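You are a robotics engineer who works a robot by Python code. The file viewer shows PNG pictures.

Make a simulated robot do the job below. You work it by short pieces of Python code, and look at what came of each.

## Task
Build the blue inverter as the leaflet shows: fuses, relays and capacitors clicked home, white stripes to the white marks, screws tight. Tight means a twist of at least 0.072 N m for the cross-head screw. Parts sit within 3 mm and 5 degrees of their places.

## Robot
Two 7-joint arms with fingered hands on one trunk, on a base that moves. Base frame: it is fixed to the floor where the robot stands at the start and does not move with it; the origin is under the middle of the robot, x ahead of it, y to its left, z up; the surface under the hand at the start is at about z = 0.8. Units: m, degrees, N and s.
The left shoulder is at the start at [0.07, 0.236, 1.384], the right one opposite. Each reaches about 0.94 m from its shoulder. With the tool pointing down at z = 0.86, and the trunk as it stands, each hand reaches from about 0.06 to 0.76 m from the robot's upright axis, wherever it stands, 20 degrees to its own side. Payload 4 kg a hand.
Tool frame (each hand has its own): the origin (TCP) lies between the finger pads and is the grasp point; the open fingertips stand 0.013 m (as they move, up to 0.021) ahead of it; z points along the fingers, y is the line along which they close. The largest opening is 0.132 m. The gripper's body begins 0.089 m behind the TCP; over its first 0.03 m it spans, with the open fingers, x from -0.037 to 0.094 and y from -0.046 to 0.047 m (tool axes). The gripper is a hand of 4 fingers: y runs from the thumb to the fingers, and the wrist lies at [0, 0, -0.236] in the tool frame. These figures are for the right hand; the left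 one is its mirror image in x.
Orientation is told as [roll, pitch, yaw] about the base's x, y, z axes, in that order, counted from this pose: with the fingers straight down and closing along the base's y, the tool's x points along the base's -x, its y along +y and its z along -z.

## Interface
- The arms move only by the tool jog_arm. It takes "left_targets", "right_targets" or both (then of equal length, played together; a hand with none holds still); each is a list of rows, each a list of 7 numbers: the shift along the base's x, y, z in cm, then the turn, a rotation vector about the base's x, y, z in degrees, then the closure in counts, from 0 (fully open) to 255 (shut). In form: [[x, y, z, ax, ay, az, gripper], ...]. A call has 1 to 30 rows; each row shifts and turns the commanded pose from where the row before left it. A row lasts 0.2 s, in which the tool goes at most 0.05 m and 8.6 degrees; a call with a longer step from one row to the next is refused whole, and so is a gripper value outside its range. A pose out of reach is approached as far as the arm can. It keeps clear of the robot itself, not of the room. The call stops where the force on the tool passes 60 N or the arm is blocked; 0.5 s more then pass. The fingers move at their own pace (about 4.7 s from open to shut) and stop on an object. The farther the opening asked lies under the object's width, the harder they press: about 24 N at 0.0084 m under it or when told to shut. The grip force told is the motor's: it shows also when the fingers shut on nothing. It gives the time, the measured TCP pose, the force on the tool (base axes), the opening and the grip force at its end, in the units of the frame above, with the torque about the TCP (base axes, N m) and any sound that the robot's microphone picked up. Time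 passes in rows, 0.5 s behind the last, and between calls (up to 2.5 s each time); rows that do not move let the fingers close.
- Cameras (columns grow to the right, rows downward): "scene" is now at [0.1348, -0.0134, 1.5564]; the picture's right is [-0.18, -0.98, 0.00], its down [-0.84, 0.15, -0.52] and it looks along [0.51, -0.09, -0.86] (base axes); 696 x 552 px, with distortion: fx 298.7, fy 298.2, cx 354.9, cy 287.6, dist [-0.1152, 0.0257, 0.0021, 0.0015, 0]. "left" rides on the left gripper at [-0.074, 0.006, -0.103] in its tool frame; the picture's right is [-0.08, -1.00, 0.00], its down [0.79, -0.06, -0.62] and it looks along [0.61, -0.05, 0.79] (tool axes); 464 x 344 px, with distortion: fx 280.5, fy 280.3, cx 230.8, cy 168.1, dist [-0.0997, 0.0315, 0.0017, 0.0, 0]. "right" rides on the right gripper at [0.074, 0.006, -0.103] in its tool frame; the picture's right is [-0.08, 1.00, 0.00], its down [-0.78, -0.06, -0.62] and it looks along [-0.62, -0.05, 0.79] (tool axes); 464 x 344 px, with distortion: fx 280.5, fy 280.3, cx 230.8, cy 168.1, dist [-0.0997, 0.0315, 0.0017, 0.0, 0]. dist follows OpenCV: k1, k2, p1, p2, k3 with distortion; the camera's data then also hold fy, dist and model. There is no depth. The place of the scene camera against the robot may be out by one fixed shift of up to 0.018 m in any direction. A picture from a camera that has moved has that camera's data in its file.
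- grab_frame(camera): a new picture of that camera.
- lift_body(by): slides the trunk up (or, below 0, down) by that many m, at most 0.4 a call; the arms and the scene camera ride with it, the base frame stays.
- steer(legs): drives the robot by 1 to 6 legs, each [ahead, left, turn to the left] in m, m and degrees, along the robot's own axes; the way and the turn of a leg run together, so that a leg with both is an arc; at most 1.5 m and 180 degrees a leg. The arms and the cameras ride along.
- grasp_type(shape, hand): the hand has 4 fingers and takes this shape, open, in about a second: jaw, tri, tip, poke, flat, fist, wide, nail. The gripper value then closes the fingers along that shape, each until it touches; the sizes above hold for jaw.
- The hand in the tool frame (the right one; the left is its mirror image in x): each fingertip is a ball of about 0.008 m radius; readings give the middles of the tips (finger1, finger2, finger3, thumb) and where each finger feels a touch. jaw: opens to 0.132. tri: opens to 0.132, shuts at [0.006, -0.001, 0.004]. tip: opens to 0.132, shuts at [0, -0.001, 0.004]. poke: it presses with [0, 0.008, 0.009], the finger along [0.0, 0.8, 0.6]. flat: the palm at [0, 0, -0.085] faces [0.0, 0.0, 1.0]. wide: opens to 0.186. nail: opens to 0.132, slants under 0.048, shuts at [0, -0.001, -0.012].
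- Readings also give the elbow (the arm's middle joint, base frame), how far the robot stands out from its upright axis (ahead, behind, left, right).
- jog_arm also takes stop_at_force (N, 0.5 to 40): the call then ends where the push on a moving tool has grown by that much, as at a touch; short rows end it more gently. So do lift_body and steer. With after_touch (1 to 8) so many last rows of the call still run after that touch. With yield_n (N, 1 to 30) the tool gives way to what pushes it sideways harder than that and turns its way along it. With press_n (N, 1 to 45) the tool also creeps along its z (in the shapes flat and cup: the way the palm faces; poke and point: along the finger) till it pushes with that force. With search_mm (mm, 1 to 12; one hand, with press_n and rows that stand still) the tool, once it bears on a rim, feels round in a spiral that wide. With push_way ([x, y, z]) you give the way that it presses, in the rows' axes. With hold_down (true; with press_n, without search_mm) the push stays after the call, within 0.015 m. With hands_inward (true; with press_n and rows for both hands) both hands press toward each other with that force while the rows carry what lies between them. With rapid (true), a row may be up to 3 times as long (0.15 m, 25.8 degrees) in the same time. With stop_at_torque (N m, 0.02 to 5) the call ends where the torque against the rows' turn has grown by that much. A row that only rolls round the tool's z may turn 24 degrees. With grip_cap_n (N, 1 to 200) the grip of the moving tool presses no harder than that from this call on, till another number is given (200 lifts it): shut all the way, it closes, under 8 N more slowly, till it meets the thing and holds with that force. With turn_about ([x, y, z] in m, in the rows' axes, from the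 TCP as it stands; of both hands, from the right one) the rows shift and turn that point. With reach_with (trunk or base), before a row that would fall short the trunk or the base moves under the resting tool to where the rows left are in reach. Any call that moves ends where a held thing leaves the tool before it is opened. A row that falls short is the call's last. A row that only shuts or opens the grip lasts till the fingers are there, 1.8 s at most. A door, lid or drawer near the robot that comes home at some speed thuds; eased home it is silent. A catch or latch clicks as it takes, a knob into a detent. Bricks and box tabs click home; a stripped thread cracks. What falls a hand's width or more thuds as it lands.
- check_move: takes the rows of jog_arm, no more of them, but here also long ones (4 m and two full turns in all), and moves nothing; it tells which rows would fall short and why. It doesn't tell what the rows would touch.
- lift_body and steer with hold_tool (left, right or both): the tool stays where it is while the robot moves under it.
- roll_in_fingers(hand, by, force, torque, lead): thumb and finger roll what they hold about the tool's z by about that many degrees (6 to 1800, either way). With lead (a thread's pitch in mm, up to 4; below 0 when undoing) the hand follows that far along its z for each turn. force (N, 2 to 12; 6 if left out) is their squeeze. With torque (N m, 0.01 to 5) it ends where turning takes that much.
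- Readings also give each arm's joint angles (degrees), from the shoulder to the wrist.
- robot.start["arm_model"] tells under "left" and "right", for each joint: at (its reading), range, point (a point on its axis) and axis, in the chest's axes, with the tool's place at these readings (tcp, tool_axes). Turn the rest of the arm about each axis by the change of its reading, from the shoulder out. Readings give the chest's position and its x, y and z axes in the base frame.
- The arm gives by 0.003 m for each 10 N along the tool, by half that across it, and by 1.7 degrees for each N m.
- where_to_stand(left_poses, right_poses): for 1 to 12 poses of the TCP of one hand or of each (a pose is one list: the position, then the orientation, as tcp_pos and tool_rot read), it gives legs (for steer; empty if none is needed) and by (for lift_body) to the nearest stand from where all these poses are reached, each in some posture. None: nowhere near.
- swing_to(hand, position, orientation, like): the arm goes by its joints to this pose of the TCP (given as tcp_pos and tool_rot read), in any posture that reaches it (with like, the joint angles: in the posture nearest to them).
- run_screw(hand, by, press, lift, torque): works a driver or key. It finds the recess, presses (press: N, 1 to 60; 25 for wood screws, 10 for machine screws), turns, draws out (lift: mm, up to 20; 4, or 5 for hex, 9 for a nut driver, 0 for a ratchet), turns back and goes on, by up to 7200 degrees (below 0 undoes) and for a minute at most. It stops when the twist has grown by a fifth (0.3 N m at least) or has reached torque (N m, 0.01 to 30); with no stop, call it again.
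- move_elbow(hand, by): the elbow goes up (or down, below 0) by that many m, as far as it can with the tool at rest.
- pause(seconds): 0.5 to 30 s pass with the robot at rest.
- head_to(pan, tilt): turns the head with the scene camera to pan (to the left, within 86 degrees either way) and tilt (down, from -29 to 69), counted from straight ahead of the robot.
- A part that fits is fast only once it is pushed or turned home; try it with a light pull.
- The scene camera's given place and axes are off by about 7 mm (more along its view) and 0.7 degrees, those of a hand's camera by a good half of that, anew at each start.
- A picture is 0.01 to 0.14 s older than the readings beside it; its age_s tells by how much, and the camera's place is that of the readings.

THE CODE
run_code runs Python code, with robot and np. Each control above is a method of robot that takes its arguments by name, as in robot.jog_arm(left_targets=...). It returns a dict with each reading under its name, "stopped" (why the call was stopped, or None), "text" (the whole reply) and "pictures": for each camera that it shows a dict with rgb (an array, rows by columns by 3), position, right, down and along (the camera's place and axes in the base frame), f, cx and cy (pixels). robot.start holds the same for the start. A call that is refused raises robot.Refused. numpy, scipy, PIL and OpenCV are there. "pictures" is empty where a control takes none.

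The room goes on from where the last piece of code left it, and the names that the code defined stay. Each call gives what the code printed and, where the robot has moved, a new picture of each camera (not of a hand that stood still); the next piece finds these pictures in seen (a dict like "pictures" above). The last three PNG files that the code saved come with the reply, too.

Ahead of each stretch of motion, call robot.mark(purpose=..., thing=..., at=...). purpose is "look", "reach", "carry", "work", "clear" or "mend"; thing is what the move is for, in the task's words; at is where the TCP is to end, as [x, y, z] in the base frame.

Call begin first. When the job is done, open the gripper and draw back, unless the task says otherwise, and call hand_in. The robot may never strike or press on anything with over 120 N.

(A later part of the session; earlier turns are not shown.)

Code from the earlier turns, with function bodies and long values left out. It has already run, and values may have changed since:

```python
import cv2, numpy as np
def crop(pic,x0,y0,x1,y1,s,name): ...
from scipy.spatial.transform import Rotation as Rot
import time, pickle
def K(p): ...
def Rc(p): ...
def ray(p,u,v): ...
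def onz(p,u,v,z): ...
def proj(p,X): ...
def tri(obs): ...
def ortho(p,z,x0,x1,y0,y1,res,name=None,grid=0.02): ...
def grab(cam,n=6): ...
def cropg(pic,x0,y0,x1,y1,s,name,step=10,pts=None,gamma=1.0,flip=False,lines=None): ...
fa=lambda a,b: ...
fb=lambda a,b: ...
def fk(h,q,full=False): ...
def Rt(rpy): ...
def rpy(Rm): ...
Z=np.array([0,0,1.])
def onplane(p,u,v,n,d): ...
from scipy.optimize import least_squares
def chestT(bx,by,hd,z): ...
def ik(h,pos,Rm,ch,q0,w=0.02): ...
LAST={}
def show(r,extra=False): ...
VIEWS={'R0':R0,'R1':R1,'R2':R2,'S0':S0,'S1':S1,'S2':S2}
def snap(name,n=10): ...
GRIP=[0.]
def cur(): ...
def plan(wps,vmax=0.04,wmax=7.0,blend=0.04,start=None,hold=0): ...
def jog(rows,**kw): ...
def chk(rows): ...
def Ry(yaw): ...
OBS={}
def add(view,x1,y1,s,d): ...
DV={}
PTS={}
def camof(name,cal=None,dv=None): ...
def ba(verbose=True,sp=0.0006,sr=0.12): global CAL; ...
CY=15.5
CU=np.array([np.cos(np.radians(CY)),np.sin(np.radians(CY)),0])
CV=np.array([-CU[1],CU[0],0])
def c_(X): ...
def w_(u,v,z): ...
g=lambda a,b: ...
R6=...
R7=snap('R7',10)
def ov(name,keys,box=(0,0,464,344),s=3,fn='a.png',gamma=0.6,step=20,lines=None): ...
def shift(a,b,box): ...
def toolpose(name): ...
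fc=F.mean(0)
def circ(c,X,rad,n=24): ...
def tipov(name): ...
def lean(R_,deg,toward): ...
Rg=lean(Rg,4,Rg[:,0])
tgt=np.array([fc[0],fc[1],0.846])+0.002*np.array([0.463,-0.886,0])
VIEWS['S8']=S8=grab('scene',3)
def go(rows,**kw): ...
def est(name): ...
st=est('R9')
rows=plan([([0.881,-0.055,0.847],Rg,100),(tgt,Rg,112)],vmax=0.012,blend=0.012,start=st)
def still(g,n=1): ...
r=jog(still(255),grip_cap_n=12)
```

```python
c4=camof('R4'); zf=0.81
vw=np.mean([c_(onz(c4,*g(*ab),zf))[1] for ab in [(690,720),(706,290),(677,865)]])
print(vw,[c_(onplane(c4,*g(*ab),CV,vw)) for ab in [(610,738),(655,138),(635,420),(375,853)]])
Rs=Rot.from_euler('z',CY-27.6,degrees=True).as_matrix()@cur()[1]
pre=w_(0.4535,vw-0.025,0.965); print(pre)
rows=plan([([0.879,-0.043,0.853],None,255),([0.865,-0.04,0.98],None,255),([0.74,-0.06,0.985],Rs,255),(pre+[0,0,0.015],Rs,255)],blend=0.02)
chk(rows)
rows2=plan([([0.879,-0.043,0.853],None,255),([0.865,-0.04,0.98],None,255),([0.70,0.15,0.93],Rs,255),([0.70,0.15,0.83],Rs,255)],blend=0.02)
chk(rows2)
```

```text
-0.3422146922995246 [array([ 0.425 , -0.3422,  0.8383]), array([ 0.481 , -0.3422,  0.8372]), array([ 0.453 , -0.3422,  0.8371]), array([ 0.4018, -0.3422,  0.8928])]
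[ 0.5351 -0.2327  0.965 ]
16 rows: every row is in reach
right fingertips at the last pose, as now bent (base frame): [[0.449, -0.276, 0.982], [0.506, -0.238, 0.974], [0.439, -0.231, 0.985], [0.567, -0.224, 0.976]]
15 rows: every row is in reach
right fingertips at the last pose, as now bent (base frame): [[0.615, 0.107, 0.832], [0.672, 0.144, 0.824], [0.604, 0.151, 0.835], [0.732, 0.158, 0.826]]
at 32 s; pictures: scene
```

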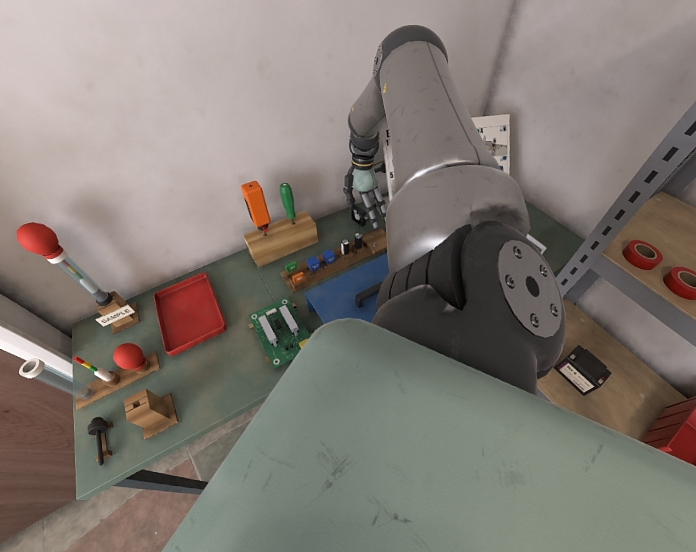

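```python
robot.mark(purpose='carry',thing='fan',at=[float(x) for x in w_(0.453,vw-0.0115,0.857)])
pre=w_(0.4535,vw-0.019,0.955)
rows=plan([([0.881,-0.070,0.851],None,255),([0.877,-0.035,0.857],None,255),([0.862,-0.035,0.90],None,255),([0.74,-0.06,0.975],Rs,255),(pre+[0.01,0.01,0.022],Rs,255),(pre,Rs,255)],vmax=0.03,blend=0.02)
r=go(rows)
R12=snap('R12',10)
ov('R12',[k for k in PTS if k[:2] in('or','gr','re','tr','wm','wl')],(100,0,380,220),5,step=10,gamma=0.5)
```

```text
t 36.9 stop None | tcp [0.5324, -0.2259, 0.9541] [0.1, -3.8, 103.1] F [0.0, 0.9, -0.3] T [0.04, 0.0, -0.01] open 0.0448 gf 12.0
   q [48.8, 146.2, -84.2, 123.9, -54.1, 20.8, -72.9] elbow [0.282, -0.2687, 1.4112] v -0.331 chest [0.058, 0.1444, 1.228]
   >> right_touch: [-, [0.0002, 0.0243, 0.0055], -, [-0.0003, -0.0259, 0.0032]]
   >> right joints allow a turn about the tool's z of: [250.0, -100.0]
   >> stops so far: 1
at 37 s; pictures: scene, right, a.png
```

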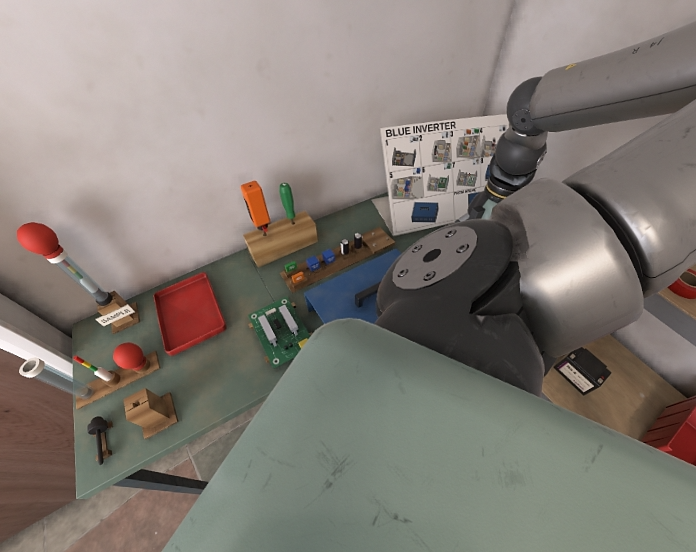

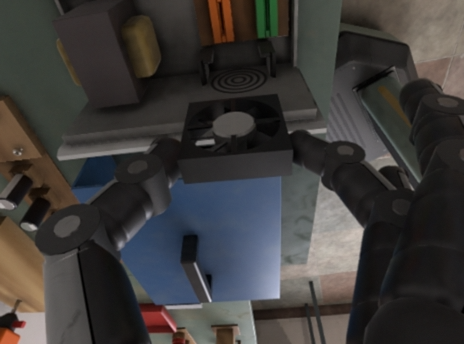

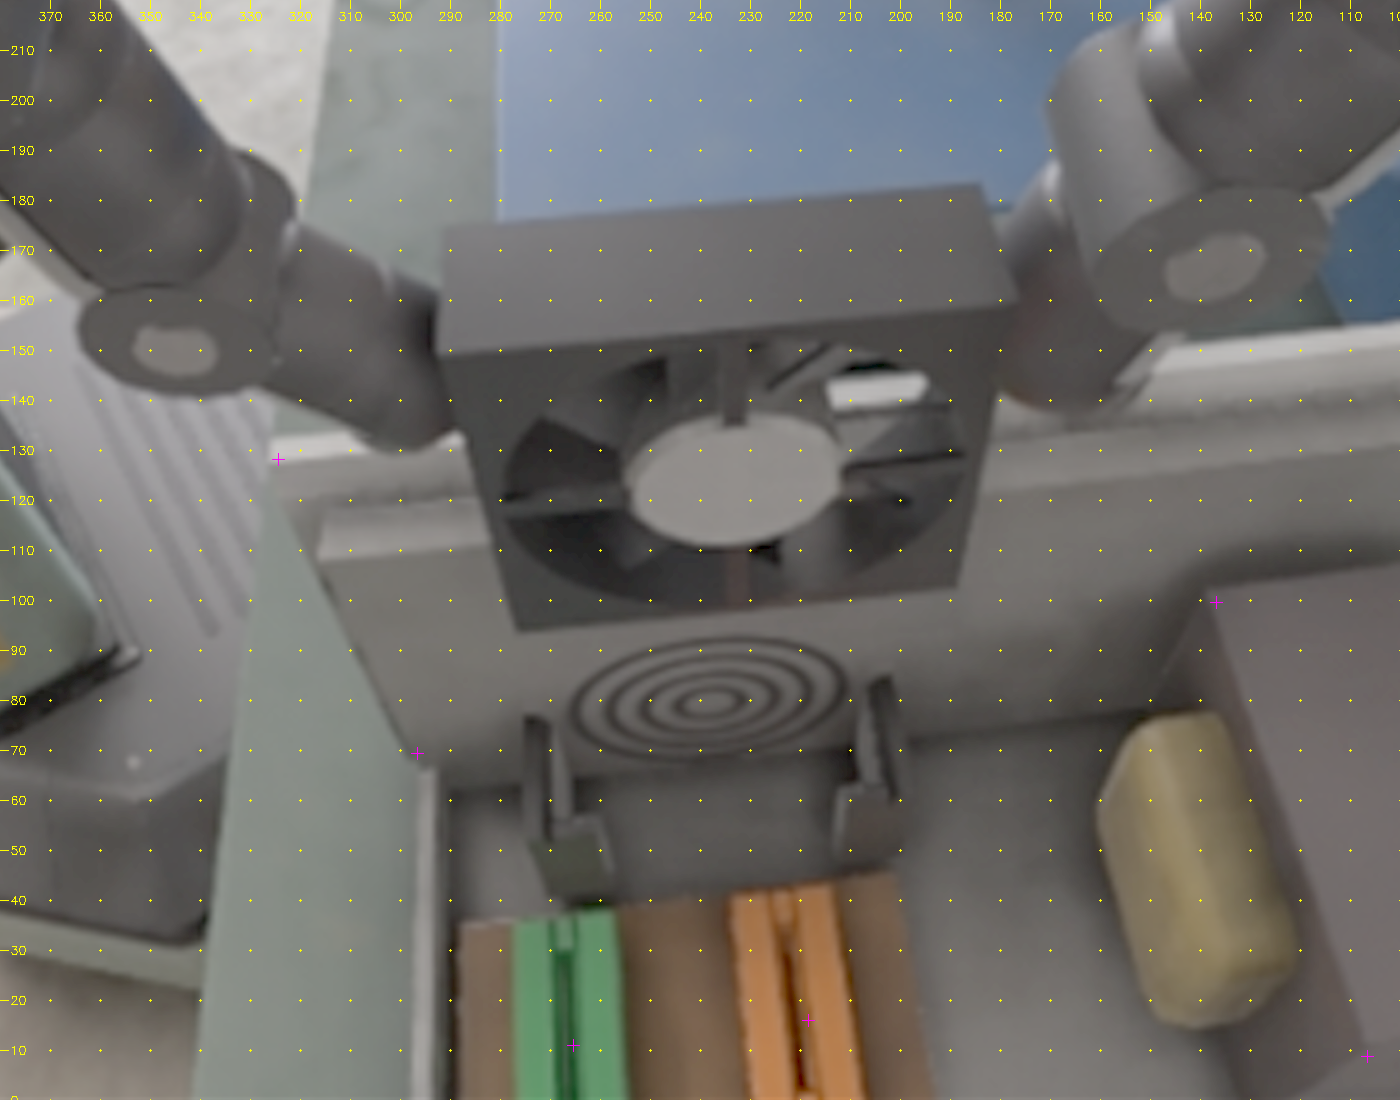

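```python
add('R12',380,220,5,dict(grille=(709,702),iw_top=(317,559),tr_nl=(1202,592),tr_nr=(1362,1043),wl_top_near=(273,449),org=(794,1017),sl_n=(537,718),sl_f=(880,680),org_ln=(729,896),org_lf=(833,886),grn_ln=(513,920),grn_lf=(615,909)))
add('R4',375,140,9,dict(grille=(636,425),iw_top=(375,853),sl_n=(610,753),sl_f=(653,126),org_ln=(975,450),org_lf=(971,287),grn_ln=(982,833),grn_lf=(978,648)))
add('R8',464,344,3,dict(fan_tnl=(424,744),fan_tfl=(785,711),fan_tnr=(413,852),fan_tfr=(803,815),fan_nbr=(496,952),scr2=(158,784)))
ba(['grille','iw','sl_','org','grn','tr_n'],sp=0.0009)
def pnp(c,model,uv,p0,R0_,prior=None):
    model=np.array(model,float)
    def f(x):
        R_=Rot.from_rotvec(x[3:]).as_matrix()@R0_; e=(proj(c,x[:3]+model@R_.T)-uv).ravel()/0.4
        return e if prior is None else np.r_[e,prior(x[:3],R_)]
    s=least_squares(f,np.r_[p0,0,0,0],x_scale=0.001); print('pnp rms',np.sqrt(np.mean((s.fun[:2*len(model)]*.4)**2)))
    return s.x[:3],Rot.from_rotvec(s.x[3:]).as_matrix()@R0_
RC=np.stack([CU,CV,Z],1)
px=lambda x1,y1,s,L:np.array([(x1-a/s,y1-b/s) for a,b in L])
c=camof('R12'); p,R_=toolpose('R12')
fp,fR=pnp(c,[(-.025,.0075,.05),(.025,.0075,.05),(-.025,-.0075,.05),(.025,-.0075,.05),(-.025,-.0075,0),(.025,-.0075,0)],px(380,220,5,[(443,227),(980,182),(437,356),(1020,303),(518,633),(958,585)]),p-[0,0,.045],RC)
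print('fan bottom',c_(fp),np.degrees(Rot.from_matrix(RC.T@fR).as_rotvec()),'in tool',R_.T@(fp+fR@[0,0,.041]-p),'tcp',c_(p))
print('lips',[c_(onz(c,*uv,PTS['sl_n'][2])) for uv in px(380,220,5,[(575,818),(860,785)])],'floor',[c_(onplane(c,*uv,CV,PTS['grille']@CV)) for uv in px(380,220,5,[(480,786),(830,750)])])
```

```text
CAL mm [-1.8794 -0.709  -1.0014] +- [0.8121 1.9898 2.3436] deg [-0.4066  0.0437 -0.0365] +- [0.1188 0.121  0.1149]
R0 rms 0.40 [-0.4  0.6  0.3] [0.04 0.04 0.09] [('org', array([-0.5, -1.2])), ('wl_top_near', array([0.3, 1.5]))]
R12 rms 0.25 [ 0.5 -0.5 -0. ] [-0.   -0.04 -0.02] []
R2 rms 0.22 [-0.2  0.2 -0.5] [-0.04  0.05 -0.04] []
R3 rms 0.23 [ 0.2  0.3 -0.1] [ 0.02 -0.01 -0.01] []
R4 rms 0.21 [ 0.3 -0.3  0.7] [ 0.08 -0.05 -0.02] [('cap2', array([1., 0.]))]
R5 rms 0.23 [ 0.1 -0.7  0.1] [-0.05 -0.04 -0.05] []
R6 rms 0.23 [-0.7 -0.8 -0.8] [-0.04  0.    0.03] []
R7 rms 0.09 [0.4 0.9 0.8] [ 0.06  0.05 -0.  ] []
R8 rms 0.10 [-0.3  0.2 -0.5] [-0.01 -0.02  0.02] []
grille [ 0.5272 -0.2087  0.837 ] [0.7 0.8 3.4]
grn [ 0.5139 -0.2601  0.8278] [1.1 0.7 4.5]
grn_lf [ 0.5173 -0.2407  0.8262] [0.7 0.7 3.4]
grn_ln [ 0.502  -0.2451  0.8266] [0.7 0.7 3.4]
iw_top [ 0.4783 -0.2217  0.8919] [0.7 0.8 3.3]
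org [ 0.5474 -0.2512  0.825 ] [0.8 0.7 3.4]
org_lf [ 0.5507 -0.2317  0.826 ] [0.8 0.7 3.4]
org_ln [ 0.5347 -0.2361  0.8268] [0.7 0.7 3.4]
sl_f [ 0.5544 -0.2018  0.8399] [0.8 0.8 3.4]
sl_n [ 0.4999 -0.2156  0.8364] [0.7 0.8 3.4]
tr_nl [ 0.6001 -0.1951  0.8677] [0.9 0.7 3.2]
tr_nr [ 0.617  -0.2558  0.8665] [1.  0.7 3.3]
pnp rms 0.14149077542495567
fan bottom [ 0.4553 -0.3579  0.9109] [ 0.3746 -0.249  -0.4335] in tool [-0.0012  0.0002  0.0036] tcp [ 0.4553 -0.3596  0.9554]
lips [array([ 0.4295, -0.3586,  0.8364]), array([ 0.4744, -0.3586,  0.8364])] floor [array([ 0.4112, -0.342 ,  0.8128]), array([ 0.4733, -0.342 ,  0.8114])]
at 37 s; pictures: none, as the robot has not moved
```

```python
def place(obj,tool,newp,newR):
    """tool pose that puts the held object (p,R) at (newp,newR)"""
    D=newR@obj[1].T; return np.array(newp)+D@(tool[0]-obj[0]),D@tool[1]
sc=c_(PTS['grille']); print(sc)
T=(p,R_); O=(fp,fR); FAN_T=(R_.T@(fp-p),R_.T@fR)
a=place(O,T,w_(sc[0],sc[1]-0.011,0.885),RC); b=place(O,T,w_(sc[0],sc[1]-0.0085,0.846),RC)
r=go(plan([(*a,255),(*b,255)],vmax=0.018,blend=0.015,start=T))
R13=snap('R13',8)
ov('R13',['sl_n','sl_f','org_lf','org_ln','grn_lf','grn_ln','iw_top'],(150,30,340,200),7,step=10,gamma=0.5)
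```

```text
[ 0.4522 -0.342   0.837 ]
t 38.5 stop None | tcp [0.5279, -0.2196, 0.8885] [0.2, -3.8, 103.6] F [0.3, -1.0, -0.7] T [0.0, 0.0, -0.01] open 0.0448 gf 12.1
   q [51.5, 139.8, -94.0, 123.5, -48.4, 12.1, -72.8] elbow [0.3098, -0.2854, 1.3775] v -0.355 chest [0.058, 0.1443, 1.228]
   >> right_touch: [-, [-0.0002, 0.0237, 0.0044], -, [0.0004, -0.0251, 0.0035]]
   >> right joints allow a turn about the tool's z of: [250.0, -100.0]
   >> stops so far: 1
at 39 s; pictures: scene, right, a.png
```

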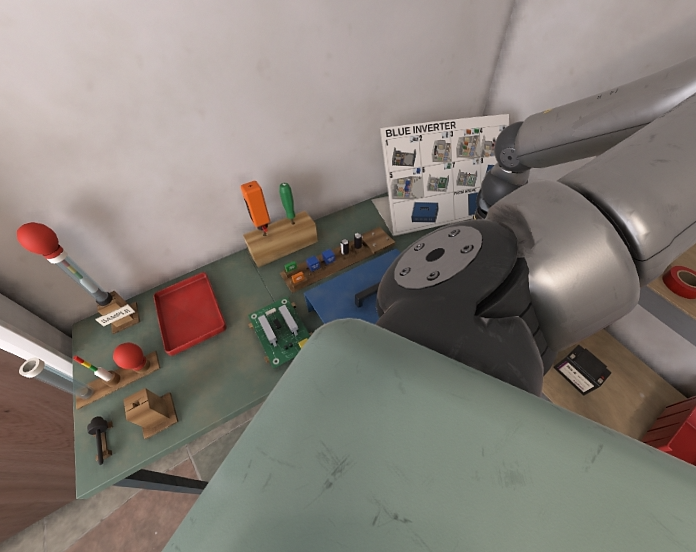

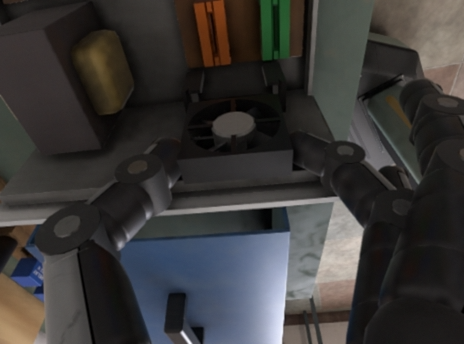

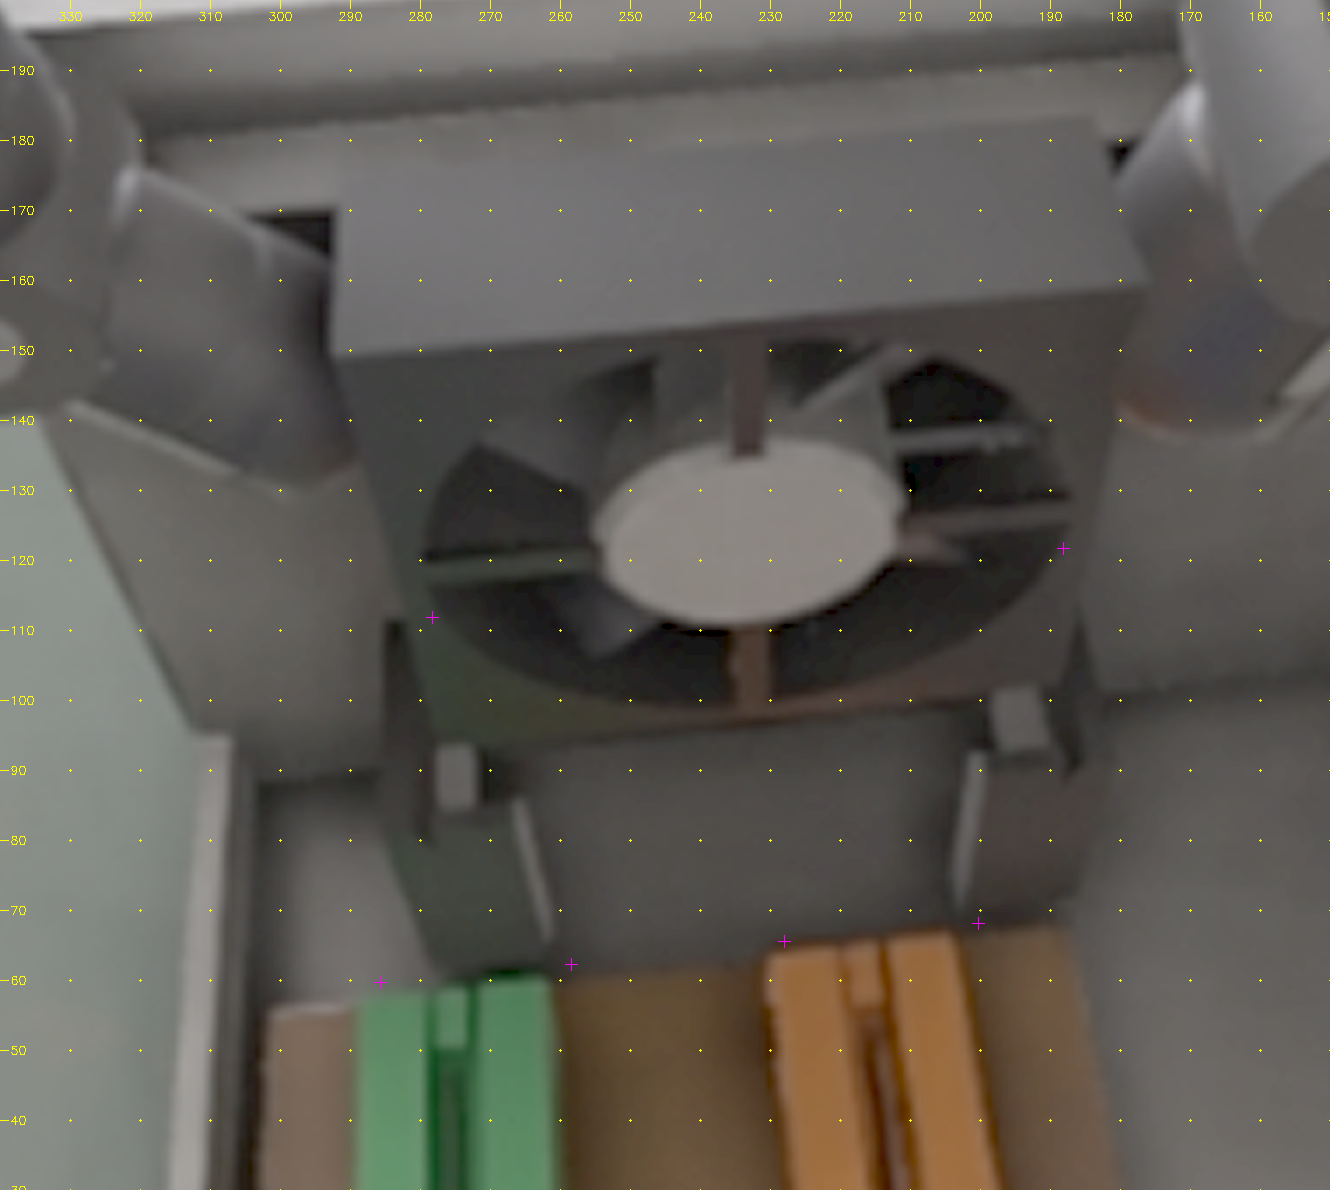

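```python
def locate(name,sp=0.001,sr=0.1):
    ks=[k for v,k in OBS if v==name and k in PTS]; X=np.array([PTS[k] for k in ks]); uv=np.array([OBS[(name,k)] for k in ks])
    f=lambda d:np.r_[(proj(camof(name,None,d),X)-uv).ravel()/0.4,d[:3]/sp,d[3:]/np.radians(sr)]
    s=least_squares(f,np.zeros(6),x_scale=0.001,loss='soft_l1',f_scale=2); DV[name]=s.x
    print(name,'located',np.round(s.x[:3]*1e3,1),np.round(np.degrees(s.x[3:]),2),'rms %.2f'%np.sqrt(np.mean((s.fun[:-6]*.4)**2)),'vs tcp reading',np.round((toolpose(name)[0]-VIEWS[name]['tcp'])*1e3,1))
    return toolpose(name)
add('R13',340,200,7,dict(org_ln=(766,955),org_lf=(952,932),grn_ln=(356,994),grn_lf=(548,976)))
T=locate('R13'); O=(T[0]+T[1]@FAN_T[0],T[1]@FAN_T[1])
print(c_(O[0]),np.degrees(Rot.from_matrix(RC.T@O[1]).as_rotvec()))
```

```text
R13 located [1.6 1.1 0.3] [ 0.03 -0.03 -0.03] rms 0.36 vs tcp reading [2.9 1.1 1.9]
[ 0.4531 -0.3507  0.846 ] [ 0.3145 -0.2242  0.1198]
at 39 s; pictures: none, as the robot has not moved
```

```python
def rel(d,n=1,g=None,rot=(0,0,0)):
    g=GRIP[0] if g is None else g
    return [[*(float(x)*100/n for x in d),*(float(x)/n for x in rot),float(g)]]*n
r=go(rel(w_(-0.0008,0,-0.004))+rel([0,0,-0.022],6)+rel([0,0,-0.012],6),stop_at_force=3)
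R14=snap('R14',8)
ov('R14',['org_lf','org_ln','grn_lf','grn_ln','iw_top'],(80,40,420,290),4,step=10,gamma=0.5)
```

```text
t 41.6 stop stopped in row 13 (right hand): the force on the tool changed by as much as was asked; the commanded pose now lies on the row's line, as far along as the tool got | tcp [0.5276, -0.2203, 0.8563] [0.0, -3.9, 103.7] F [-0.9, -0.4, -0.2] T [0.09, 0.02, 0.03] open 0.0448 gf 11.5
   q [53.7, 136.1, -99.6, 121.5, -45.6, 8.4, -73.6] elbow [0.3277, -0.2914, 1.3629] v -0.365 chest [0.0579, 0.1442, 1.2284]
   >> right_touch: [-, [-0.0008, 0.0234, 0.0047], [-0.023, 0.0558, -0.0429], [-0.0001, -0.0257, 0.0024]]
   >> right joints allow a turn about the tool's z of: [250.0, -100.0]
   >> stops so far: 1
   >> stopped in row 13 (right hand): the force on the tool changed by as much as was asked; the commanded pose now lies on the row's line, as far along as the tool got
at 42 s; pictures: scene, right, a.png
```

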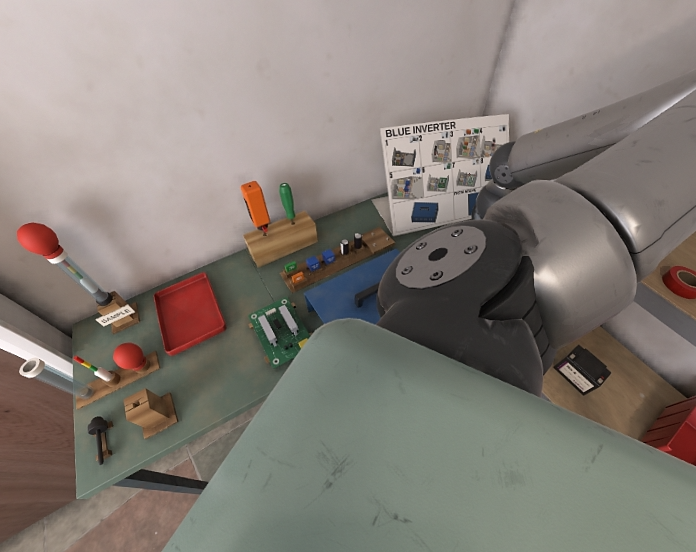

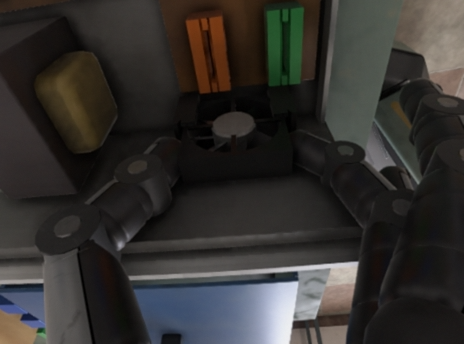

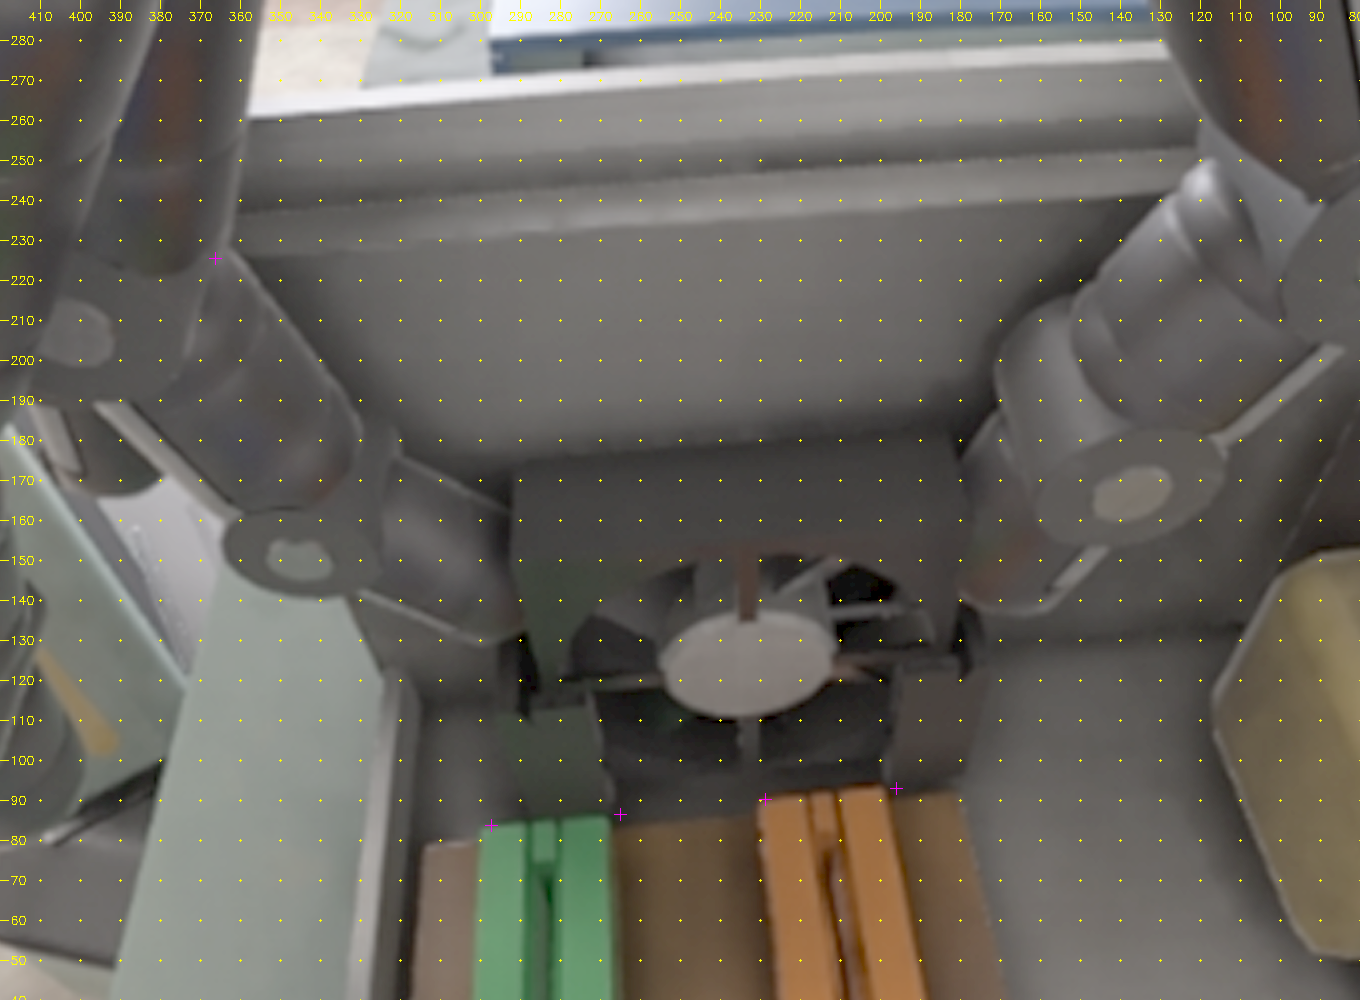

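```python
robot.mark(purpose='clear',thing='fan',at=[0.533,-0.236,0.945])
r=go(rel([0,0,0],1,140))
p0=cur()[0]
r=go(plan([(p0+w_(0,-0.003,0.03),None,140),(p0+w_(0,-0.012,0.085),None,170)],vmax=0.025))
R15=snap('R15',8)
ov('R15',['org_lf','org_ln','grn_lf','grn_ln','iw_top','sl_n','sl_f'],(160,0,330,150),7,step=10,gamma=0.5)
cropg(R6,245,60,355,235,7,'b.png',10,gamma=0.6,flip=True)
cropg(R7,245,150,375,300,8,'c.png',10,gamma=0.6,flip=True)
```

```text
t 43.1 stop None | tcp [0.5277, -0.2201, 0.8558] [0.1, -3.8, 103.6] F [0.9, -0.9, 0.4] T [-0.01, -0.02, 0.0] open 0.06 gf 0.0
   q [53.7, 136.0, -99.7, 121.5, -45.6, 8.3, -73.5] elbow [0.3277, -0.2914, 1.3629] v -0.365 chest [0.058, 0.1443, 1.2284]
   >> right_mean force: [-0.37, -0.31, 0.03]
   >> right joints allow a turn about the tool's z of: [250.0, -100.0]
   >> stops so far: 1
t 44.8 stop None | tcp [0.5297, -0.2321, 0.9403] [0.1, -3.7, 103.7] F [-0.2, -0.9, -0.8] T [0.03, 0.02, 0.01] open 0.0425 gf 0.0
   q [48.9, 145.4, -86.9, 123.5, -52.3, 19.1, -74.1] elbow [0.2876, -0.2737, 1.4088] v -0.338 chest [0.0579, 0.1444, 1.228]
   >> right joints allow a turn about the tool's z of: [250.0, -100.0]
   >> stops so far: 1
at 45 s; pictures: scene, right, a.png, b.png, c.png
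```

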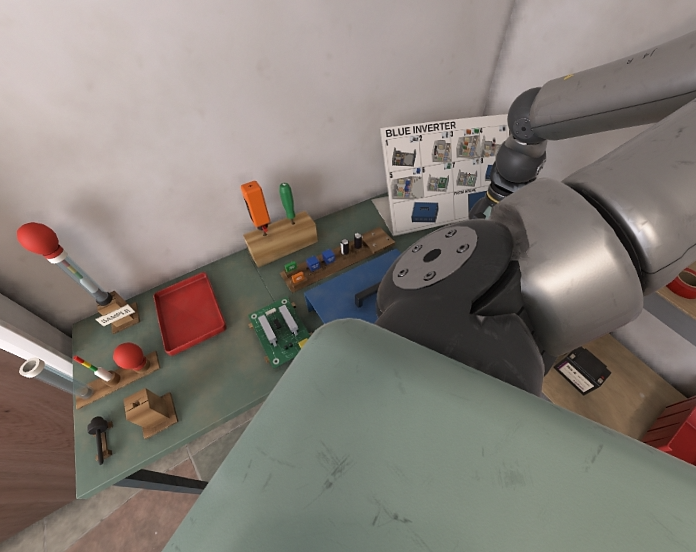

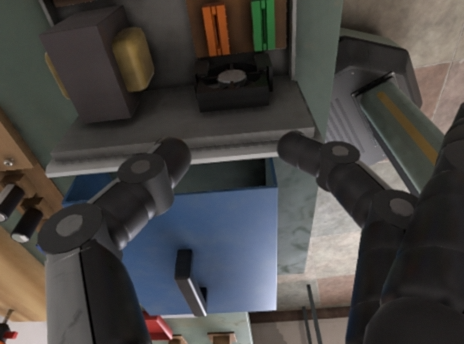

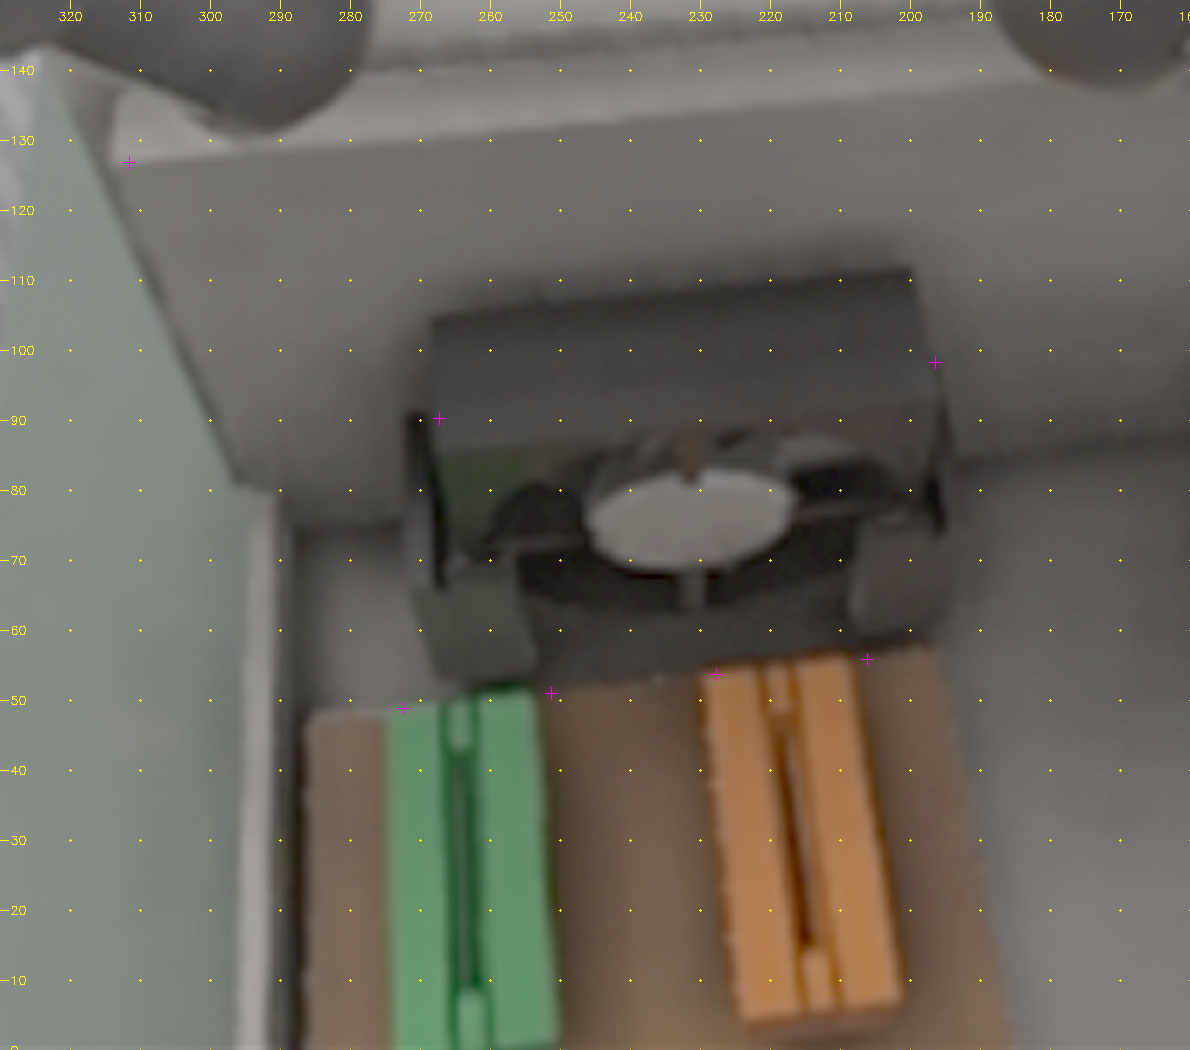

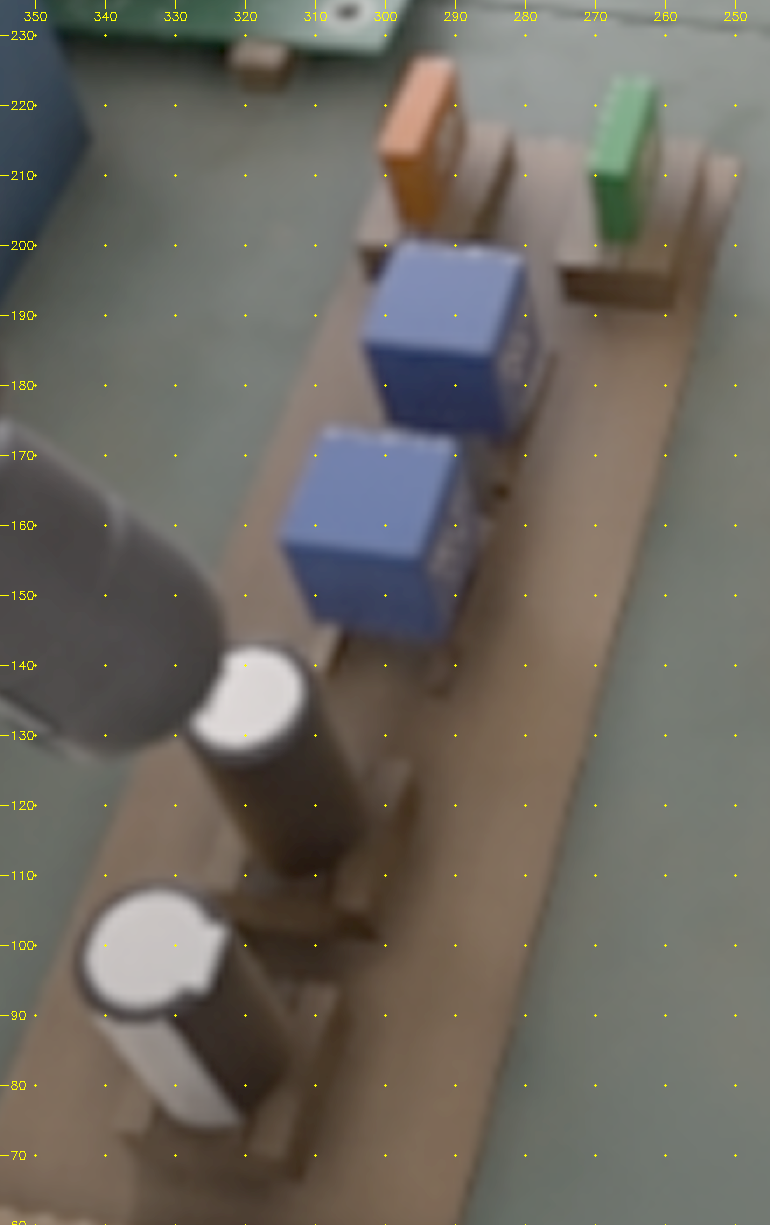

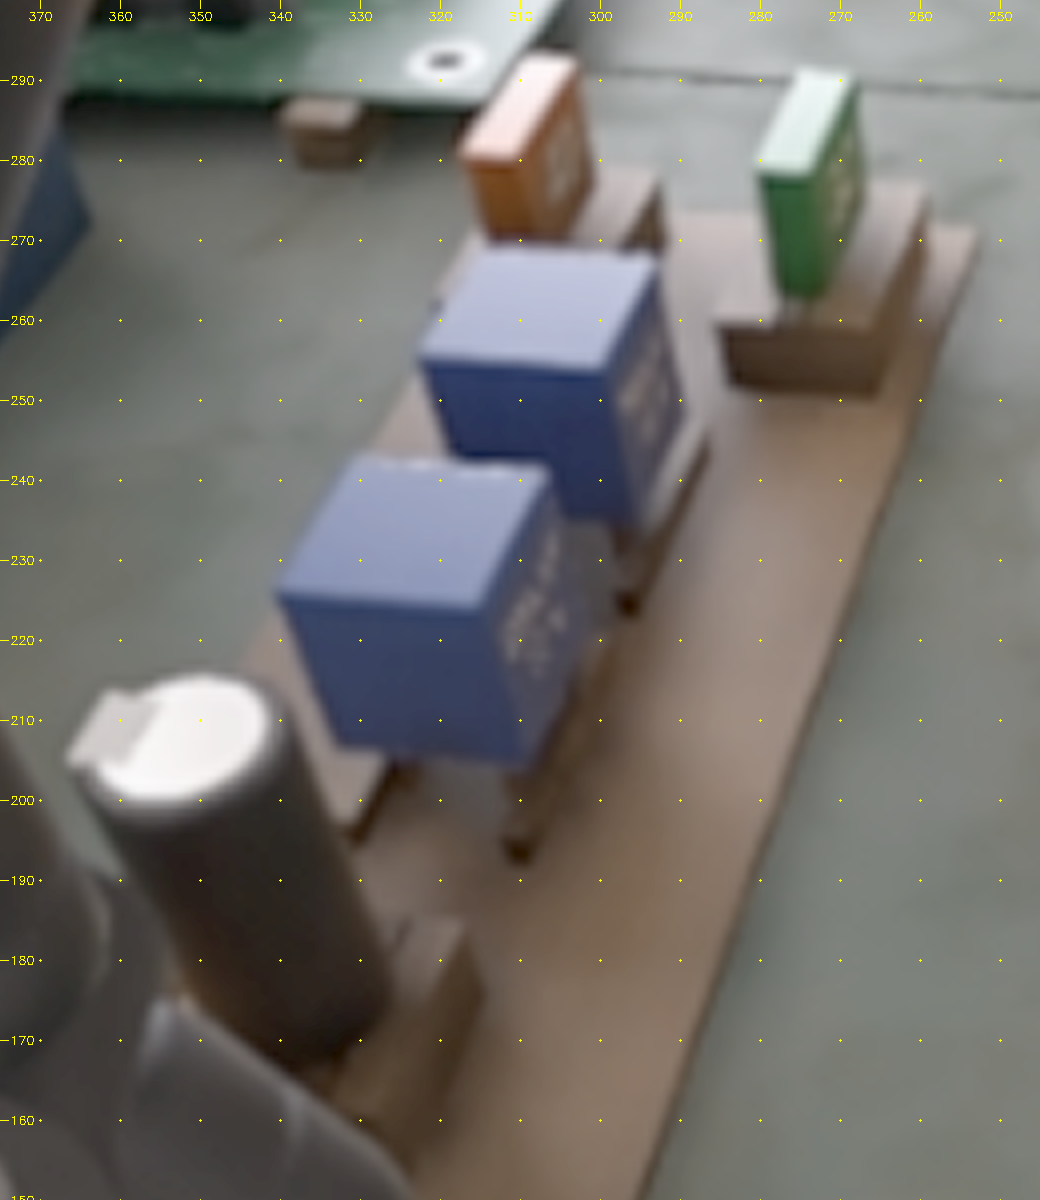

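```python
add('R15',330,150,7,dict(org_ln=(699,668),org_lf=(853,655),grn_ln=(383,703),grn_lf=(537,689),org_rn=(738,1019),org_rf=(903,1001),grn_rf=(559,1040),iw_top=(108,162)))
add('R4',400,300,4,dict(org_rn=(703,830),org_rf=(697,757),grn_rf=(715,913),grn_rn=(722,997)))
add('R14',420,290,4,dict(org_ln=(756,797),org_lf=(886,785),grn_ln=(478,824),grn_lf=(609,816)))
add('R6',355,235,7,dict(o_nl=(418,57),o_fl=(456,60),o_fr=(422,152),o_nr=(379,150),g_nl=(620,74),g_fl=(657,76),g_fr=(628,172),g_nr=(588,170),r1_nl=(400,239),r1_fl=(524,250),r1_fr=(492,355),r1_nr=(360,342),r2_nl=(325,425),r2_fl=(459,436),r2_fr=(417,557),r2_nr=(278,541),lid_flb=(93,140),bh_fr=(347,11)))
add('R7',375,300,8,dict(o_nl=(528,53),o_fl=(578,56),o_fr=(518,158),o_nr=(459,156),g_nl=(799,68),g_fl=(853,70),g_fr=(812,175),g_nr=(757,172),r1_nl=(485,247),r1_fl=(657,255),r1_fr=(604,370),r1_nr=(419,358),r2_nl=(358,455),r2_fl=(548,467),r2_fr=(480,608),r2_nr=(275,592),lid_flb=(92,220),bh_fr=(446,62),cap1=(182,738)))
add('R3',220,130,6,dict(g_fl=(188,192),g_fr=(306,220),o_fl=(150,358),o_fr=(275,385),r1_fl=(413,295),r1_fr=(518,320),r2_fl=(608,347),r2_fr=(712,371)))
t=time.time(); ba(False,sp=0.001); print(time.time()-t)
for k in PTS:
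    if k[:2] in('o_','g_','r1','r2','li','bh','or','gr','ca'): print(k,PTS[k],c_(PTS[k]))
print(c_(onz(camof('R6'),*OBS[('R6','lid_flb')],0.801)),LAST['right_fingertips'])
```

```text
CAL mm [-2.5706 -1.1147 -1.209 ] +- [0.6997 1.9836 2.3287] deg [-0.4363  0.073  -0.0008] +- [0.1193 0.1163 0.1064]
R0 rms 0.41 [-0.5  0.5  0.3] [0.03 0.04 0.09] [('org', array([-0.5, -1.2])), ('wl_top_near', array([0.2, 1.5]))]
R12 rms 0.28 [-0.3 -0.8  0. ] [ 0.01 -0.    0.03] []
R13 rms 0.26 [0.6 0.7 0.7] [ 0.04 -0.02 -0.02] []
R14 rms 0.18 [ 0.1  0.1 -0.5] [-0.01  0.   -0.03] []
R15 rms 0.23 [ 0.7 -0.2  0. ] [-0.06 -0.01 -0.04] []
R2 rms 0.21 [-0.4  0.1 -0.4] [-0.04  0.04 -0.03] []
R3 rms 0.20 [ 0.1  0.6 -0.1] [ 0.02 -0.02  0.03] []
R4 rms 0.20 [ 0.3 -0.2  0.5] [ 0.08 -0.04 -0.02] [('cap2', array([1., 0.]))]
R5 rms 0.23 [ 0.3 -0.8  0.2] [-0.04 -0.05 -0.06] []
R6 rms 0.19 [-0.9 -0.8 -0.9] [-0.07 -0.   -0.01] []
R7 rms 0.12 [0.3 0.7 0.8] [0.09 0.06 0.03] []
R8 rms 0.10 [-0.5  0.1 -0.6] [-0.01 -0.02  0.03] []
1.8998329639434814
cap2 [ 0.7639 -0.0386  0.8559] [ 0.7258 -0.2413  0.8559]
grn [ 0.5136 -0.2605  0.8273] [ 0.4253 -0.3883  0.8273]
lid_fr [ 0.6628 -0.1076  0.8832] [ 0.61   -0.2808  0.8832]
org [ 0.547  -0.2517  0.8249] [ 0.4598 -0.3887  0.8249]
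cap1 [0.753  0.0019 0.8564] [ 0.7261 -0.1994  0.8564]
grille [ 0.5268 -0.2093  0.837 ] [ 0.4517 -0.3425  0.837 ]
grn_lf [ 0.5169 -0.2413  0.8259] [ 0.4336 -0.3706  0.8259]
grn_ln [ 0.5015 -0.2458  0.827 ] [ 0.4176 -0.3708  0.827 ]
org_lf [ 0.5502 -0.2322  0.8265] [ 0.4681 -0.3708  0.8265]
org_ln [ 0.5344 -0.2365  0.8267] [ 0.4517 -0.3707  0.8267]
bh_fr [0.6376 0.1921 0.813 ] [0.6657 0.0147 0.813 ]
g_fl [0.7332 0.1732 0.8382] [ 0.7528 -0.029   0.8382]
g_fr [0.7418 0.1446 0.8379] [ 0.7534 -0.0589  0.8379]
g_nl [0.726  0.1699 0.8388] [ 0.745  -0.0303  0.8388]
g_nr [0.7338 0.1425 0.8377] [ 0.7452 -0.0588  0.8377]
grn_rf [ 0.5263 -0.2753  0.8263] [ 0.4336 -0.4059  0.8263]
lid_flb [0.6012 0.1362 0.8055] [ 0.6157 -0.0294  0.8055]
o_fl [0.6907 0.162  0.8378] [ 0.7089 -0.0285  0.8378]
o_fr [0.6996 0.1334 0.8379] [ 0.7098 -0.0584  0.8379]
o_nl [0.6839 0.1586 0.8389] [ 0.7014 -0.03    0.8389]
o_nr [0.6908 0.1307 0.8378] [ 0.7006 -0.0586  0.8378]
org_rf [ 0.5593 -0.2662  0.8258] [ 0.4678 -0.406   0.8258]
org_rn [ 0.5434 -0.2703  0.8253] [ 0.4514 -0.4056  0.8253]
r1_fl [0.7356 0.1141 0.8412] [ 0.7393 -0.0867  0.8412]
r1_fr [0.7429 0.0892 0.8404] [ 0.7397 -0.1125  0.8404]
r1_nl [0.7101 0.1095 0.8391] [ 0.7135 -0.0842  0.8391]
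r1_nr [0.7189 0.0823 0.8406] [ 0.7147 -0.1128  0.8406]
r2_fl [0.7478 0.0688 0.8411] [ 0.739  -0.1336  0.8411]
r2_fr [0.7547 0.0441 0.8403] [ 0.739  -0.1592  0.8403]
r2_nl [0.7237 0.0628 0.8402] [ 0.7141 -0.1329  0.8402]
r2_nr [0.7307 0.0373 0.8404] [ 0.7141 -0.1593  0.8404]
[ 0.6123 -0.0248  0.801 ] [[0.0231, 0.099, -0.0092], [0.0001, 0.0262, 0.0038], [-0.0225, 0.0998, -0.0092], [0.0, -0.031, 0.0025]]
at 45 s; pictures: none, as the robot has not moved
```

```python
add('R7',464,344,3,dict(db_nrb=(714,478),db_nrt=(715,301),db_frt=(986,324),db_frb=(930,497),gh=(853,205)))
add('R6',464,344,3,dict(db_nrb=(711,646),db_nrt=(711,545),db_frt=(908,567),db_frb=(876,664),gh=(817,449),gd_top=(868,134)))
add('R8',464,344,3,dict(db_nrb=(686,375),db_nrt=(681,141),db_frt=(980,155),db_frb=(924,390),gh=(830,67)))
add('R3',240,270,6,dict(db_nrb=(790,924),db_nrt=(889,690),gh=(688,645),db_nlb=(143,768),db_nlt=(152,640),od_top=(487,106)))
ba(False,sp=0.001)
for k in PTS:
    if k[:2] in('db','gh'): print(k,PTS[k],c_(PTS[k]))
print(c_(onz(camof('R3'),*OBS[('R3','db_nlb')],0.801)))
```

```text
CAL mm [-2.4346 -0.8528 -1.292 ] +- [0.6965 1.9818 2.3249] deg [-0.3992  0.0695 -0.0774] +- [0.1163 0.1152 0.106 ]
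R0 rms 0.41 [-0.5  0.5  0.3] [0.03 0.03 0.1 ] [('org', array([-0.5, -1.2])), ('wl_top_near', array([0.2, 1.5]))]
R12 rms 0.27 [-0.3 -0.9 -0. ] [0.01 0.01 0.02] []
R13 rms 0.26 [0.5 0.6 0.6] [ 0.03 -0.02 -0.02] []
R14 rms 0.18 [ 0.1  0.  -0.6] [-0.01  0.01 -0.03] []
R15 rms 0.24 [ 0.7 -0.3  0. ] [-0.06  0.   -0.04] []
R2 rms 0.22 [-0.4  0.1 -0.5] [-0.04  0.04 -0.02] []
R3 rms 4.92 [ 0.4  0.8 -1. ] [-0.    0.06  0.01] [('db_nrb', array([-0.3, -9.4])), ('db_nrt', array([ -0. , -28.1])), ('gh', array([-0.1, -9.3]))]
R4 rms 0.21 [ 0.2 -0.3  0.5] [ 0.08 -0.03 -0.02] [('cap2', array([1.1, 0. ]))]
R5 rms 0.23 [ 0.2 -0.8  0.3] [-0.03 -0.04 -0.05] []
R6 rms 0.20 [-1.  -0.6 -0.4] [-0.05 -0.01  0.02] []
R7 rms 0.14 [0.4 0.9 1.2] [0.12 0.05 0.05] []
R8 rms 0.12 [-0.3 -0.  -0.4] [ 0.06 -0.02 -0.01] []
db_frb [0.9011 0.0829 0.8025] [ 0.8905 -0.1609  0.8025]
db_frt [0.9013 0.082  0.872 ] [ 0.8904 -0.1619  0.872 ]
db_nrb [0.8343 0.0648 0.8013] [ 0.8213 -0.1605  0.8013]
db_nrt [0.8339 0.0645 0.8709] [ 0.8208 -0.1607  0.8709]
gh [0.8537 0.1246 0.8715] [ 0.8559 -0.108   0.8715]
[0.8411 0.0347 0.801 ]
at 45 s; pictures: none, as the robot has not moved
```

```python
add('R3',240,260,6,dict(db_nrb=(790,924),db_nrt=(889,803),gh=(688,645),db_nlb=(143,768),db_nlt=(152,640),od_top=(487,106)))
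ba(False,sp=0.001)
oc=np.mean([PTS['o_'+k] for k in('nl','nr','fl','fr')],0); print(oc)
robot.mark(purpose='reach',thing='orange fuse',at=[float(oc[0]),float(oc[1]),0.835])
r=robot.grasp_type(shape='tri',hand='right'); show(r,1); GRIP[0]=0
if r['right_fingertips'][0][1]<0.085:
    Ro=Ry(101.5)
    rows=plan([(cur()[0]+[0.04,0.06,0.02],Ro,207),([oc[0]-0.01,oc[1]-0.02,0.95],Ro,207),([oc[0],oc[1],0.888],Ro,207)],vmax=0.032)
    for r_ in rows: r_[6]=207.
    r=go(rows); print(r['right_fingertips'])
    R16=snap('R16',8)
    ov('R16',[k for k in PTS if k[:2] in('o_','g_','r1','db','bh','li')],lines=tipov('R16'))
```

```text
CAL mm [-2.5448 -1.1217 -1.2089] +- [0.6931 1.9805 2.3248] deg [-0.4354  0.0693 -0.0062] +- [0.1155 0.115  0.1046]
R0 rms 0.41 [-0.5  0.5  0.3] [0.03 0.04 0.09] [('org', array([-0.5, -1.2])), ('wl_top_near', array([0.2, 1.5]))]
R12 rms 0.28 [-0.3 -0.8  0. ] [ 0.01 -0.    0.03] []
R13 rms 0.26 [0.6 0.7 0.6] [ 0.04 -0.02 -0.02] []
R14 rms 0.18 [ 0.2  0.1 -0.5] [-0.01  0.   -0.03] []
R15 rms 0.23 [ 0.7 -0.2  0. ] [-0.06 -0.01 -0.04] []
R2 rms 0.21 [-0.4  0.1 -0.4] [-0.04  0.04 -0.03] []
R3 rms 0.18 [ 0.1  0.6 -0.1] [ 0.02 -0.02  0.03] []
R4 rms 0.20 [ 0.3 -0.2  0.5] [ 0.08 -0.04 -0.02] [('cap2', array([1., 0.]))]
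R5 rms 0.23 [ 0.3 -0.8  0.2] [-0.04 -0.05 -0.06] []
R6 rms 0.18 [-0.9 -0.8 -0.9] [-0.06 -0.   -0.  ] []
R7 rms 0.13 [0.4 0.8 0.8] [0.09 0.07 0.03] []
R8 rms 0.12 [-0.5  0.1 -0.6] [-0.02 -0.04  0.01] []
[0.6911 0.1463 0.838 ]
t 45.7 stop None | tcp [0.5297, -0.232, 0.9399] [0.1, -3.7, 103.7] F [0.4, 0.0, 0.5] T [-0.01, 0.04, 0.01] open 0.1318 gf 0.1
   q [48.9, 145.3, -86.9, 123.4, -52.3, 19.1, -74.1] elbow [0.2876, -0.2737, 1.4088] v -0.338 chest [0.0579, 0.1444, 1.2281]
   >> stops so far: 1
   tips [[0.0234, 0.0748, 0.0053], [0.0, 0.0735, 0.0058], [-0.0225, 0.0998, -0.0092], [-0.0001, -0.0719, 0.0046]] [0.0582, 0.1429, 45.1]
t 49.7 stop None | tcp [0.6927, 0.1455, 0.8889] [-0.1, 0.2, 101.4] F [-0.3, -0.9, -0.1] T [0.0, 0.02, 0.0] open 0.0249 gf 0.0
   q [-40.4, 122.4, 14.8, 109.5, -54.1, 13.2, -16.8] elbow [0.5812, -0.0721, 1.3552] v -0.217 chest [0.0596, 0.1471, 1.2282]
   >> right joints allow a turn about the tool's z of: [190.0, -160.0]
   >> stops so far: 1
[[0.0232, 0.0204, 0.0055], [0.0004, 0.0202, 0.0057], [-0.0232, 0.1013, -0.0109], [-0.0004, -0.0216, 0.004]]
at 50 s; pictures: scene, right, a.png
```

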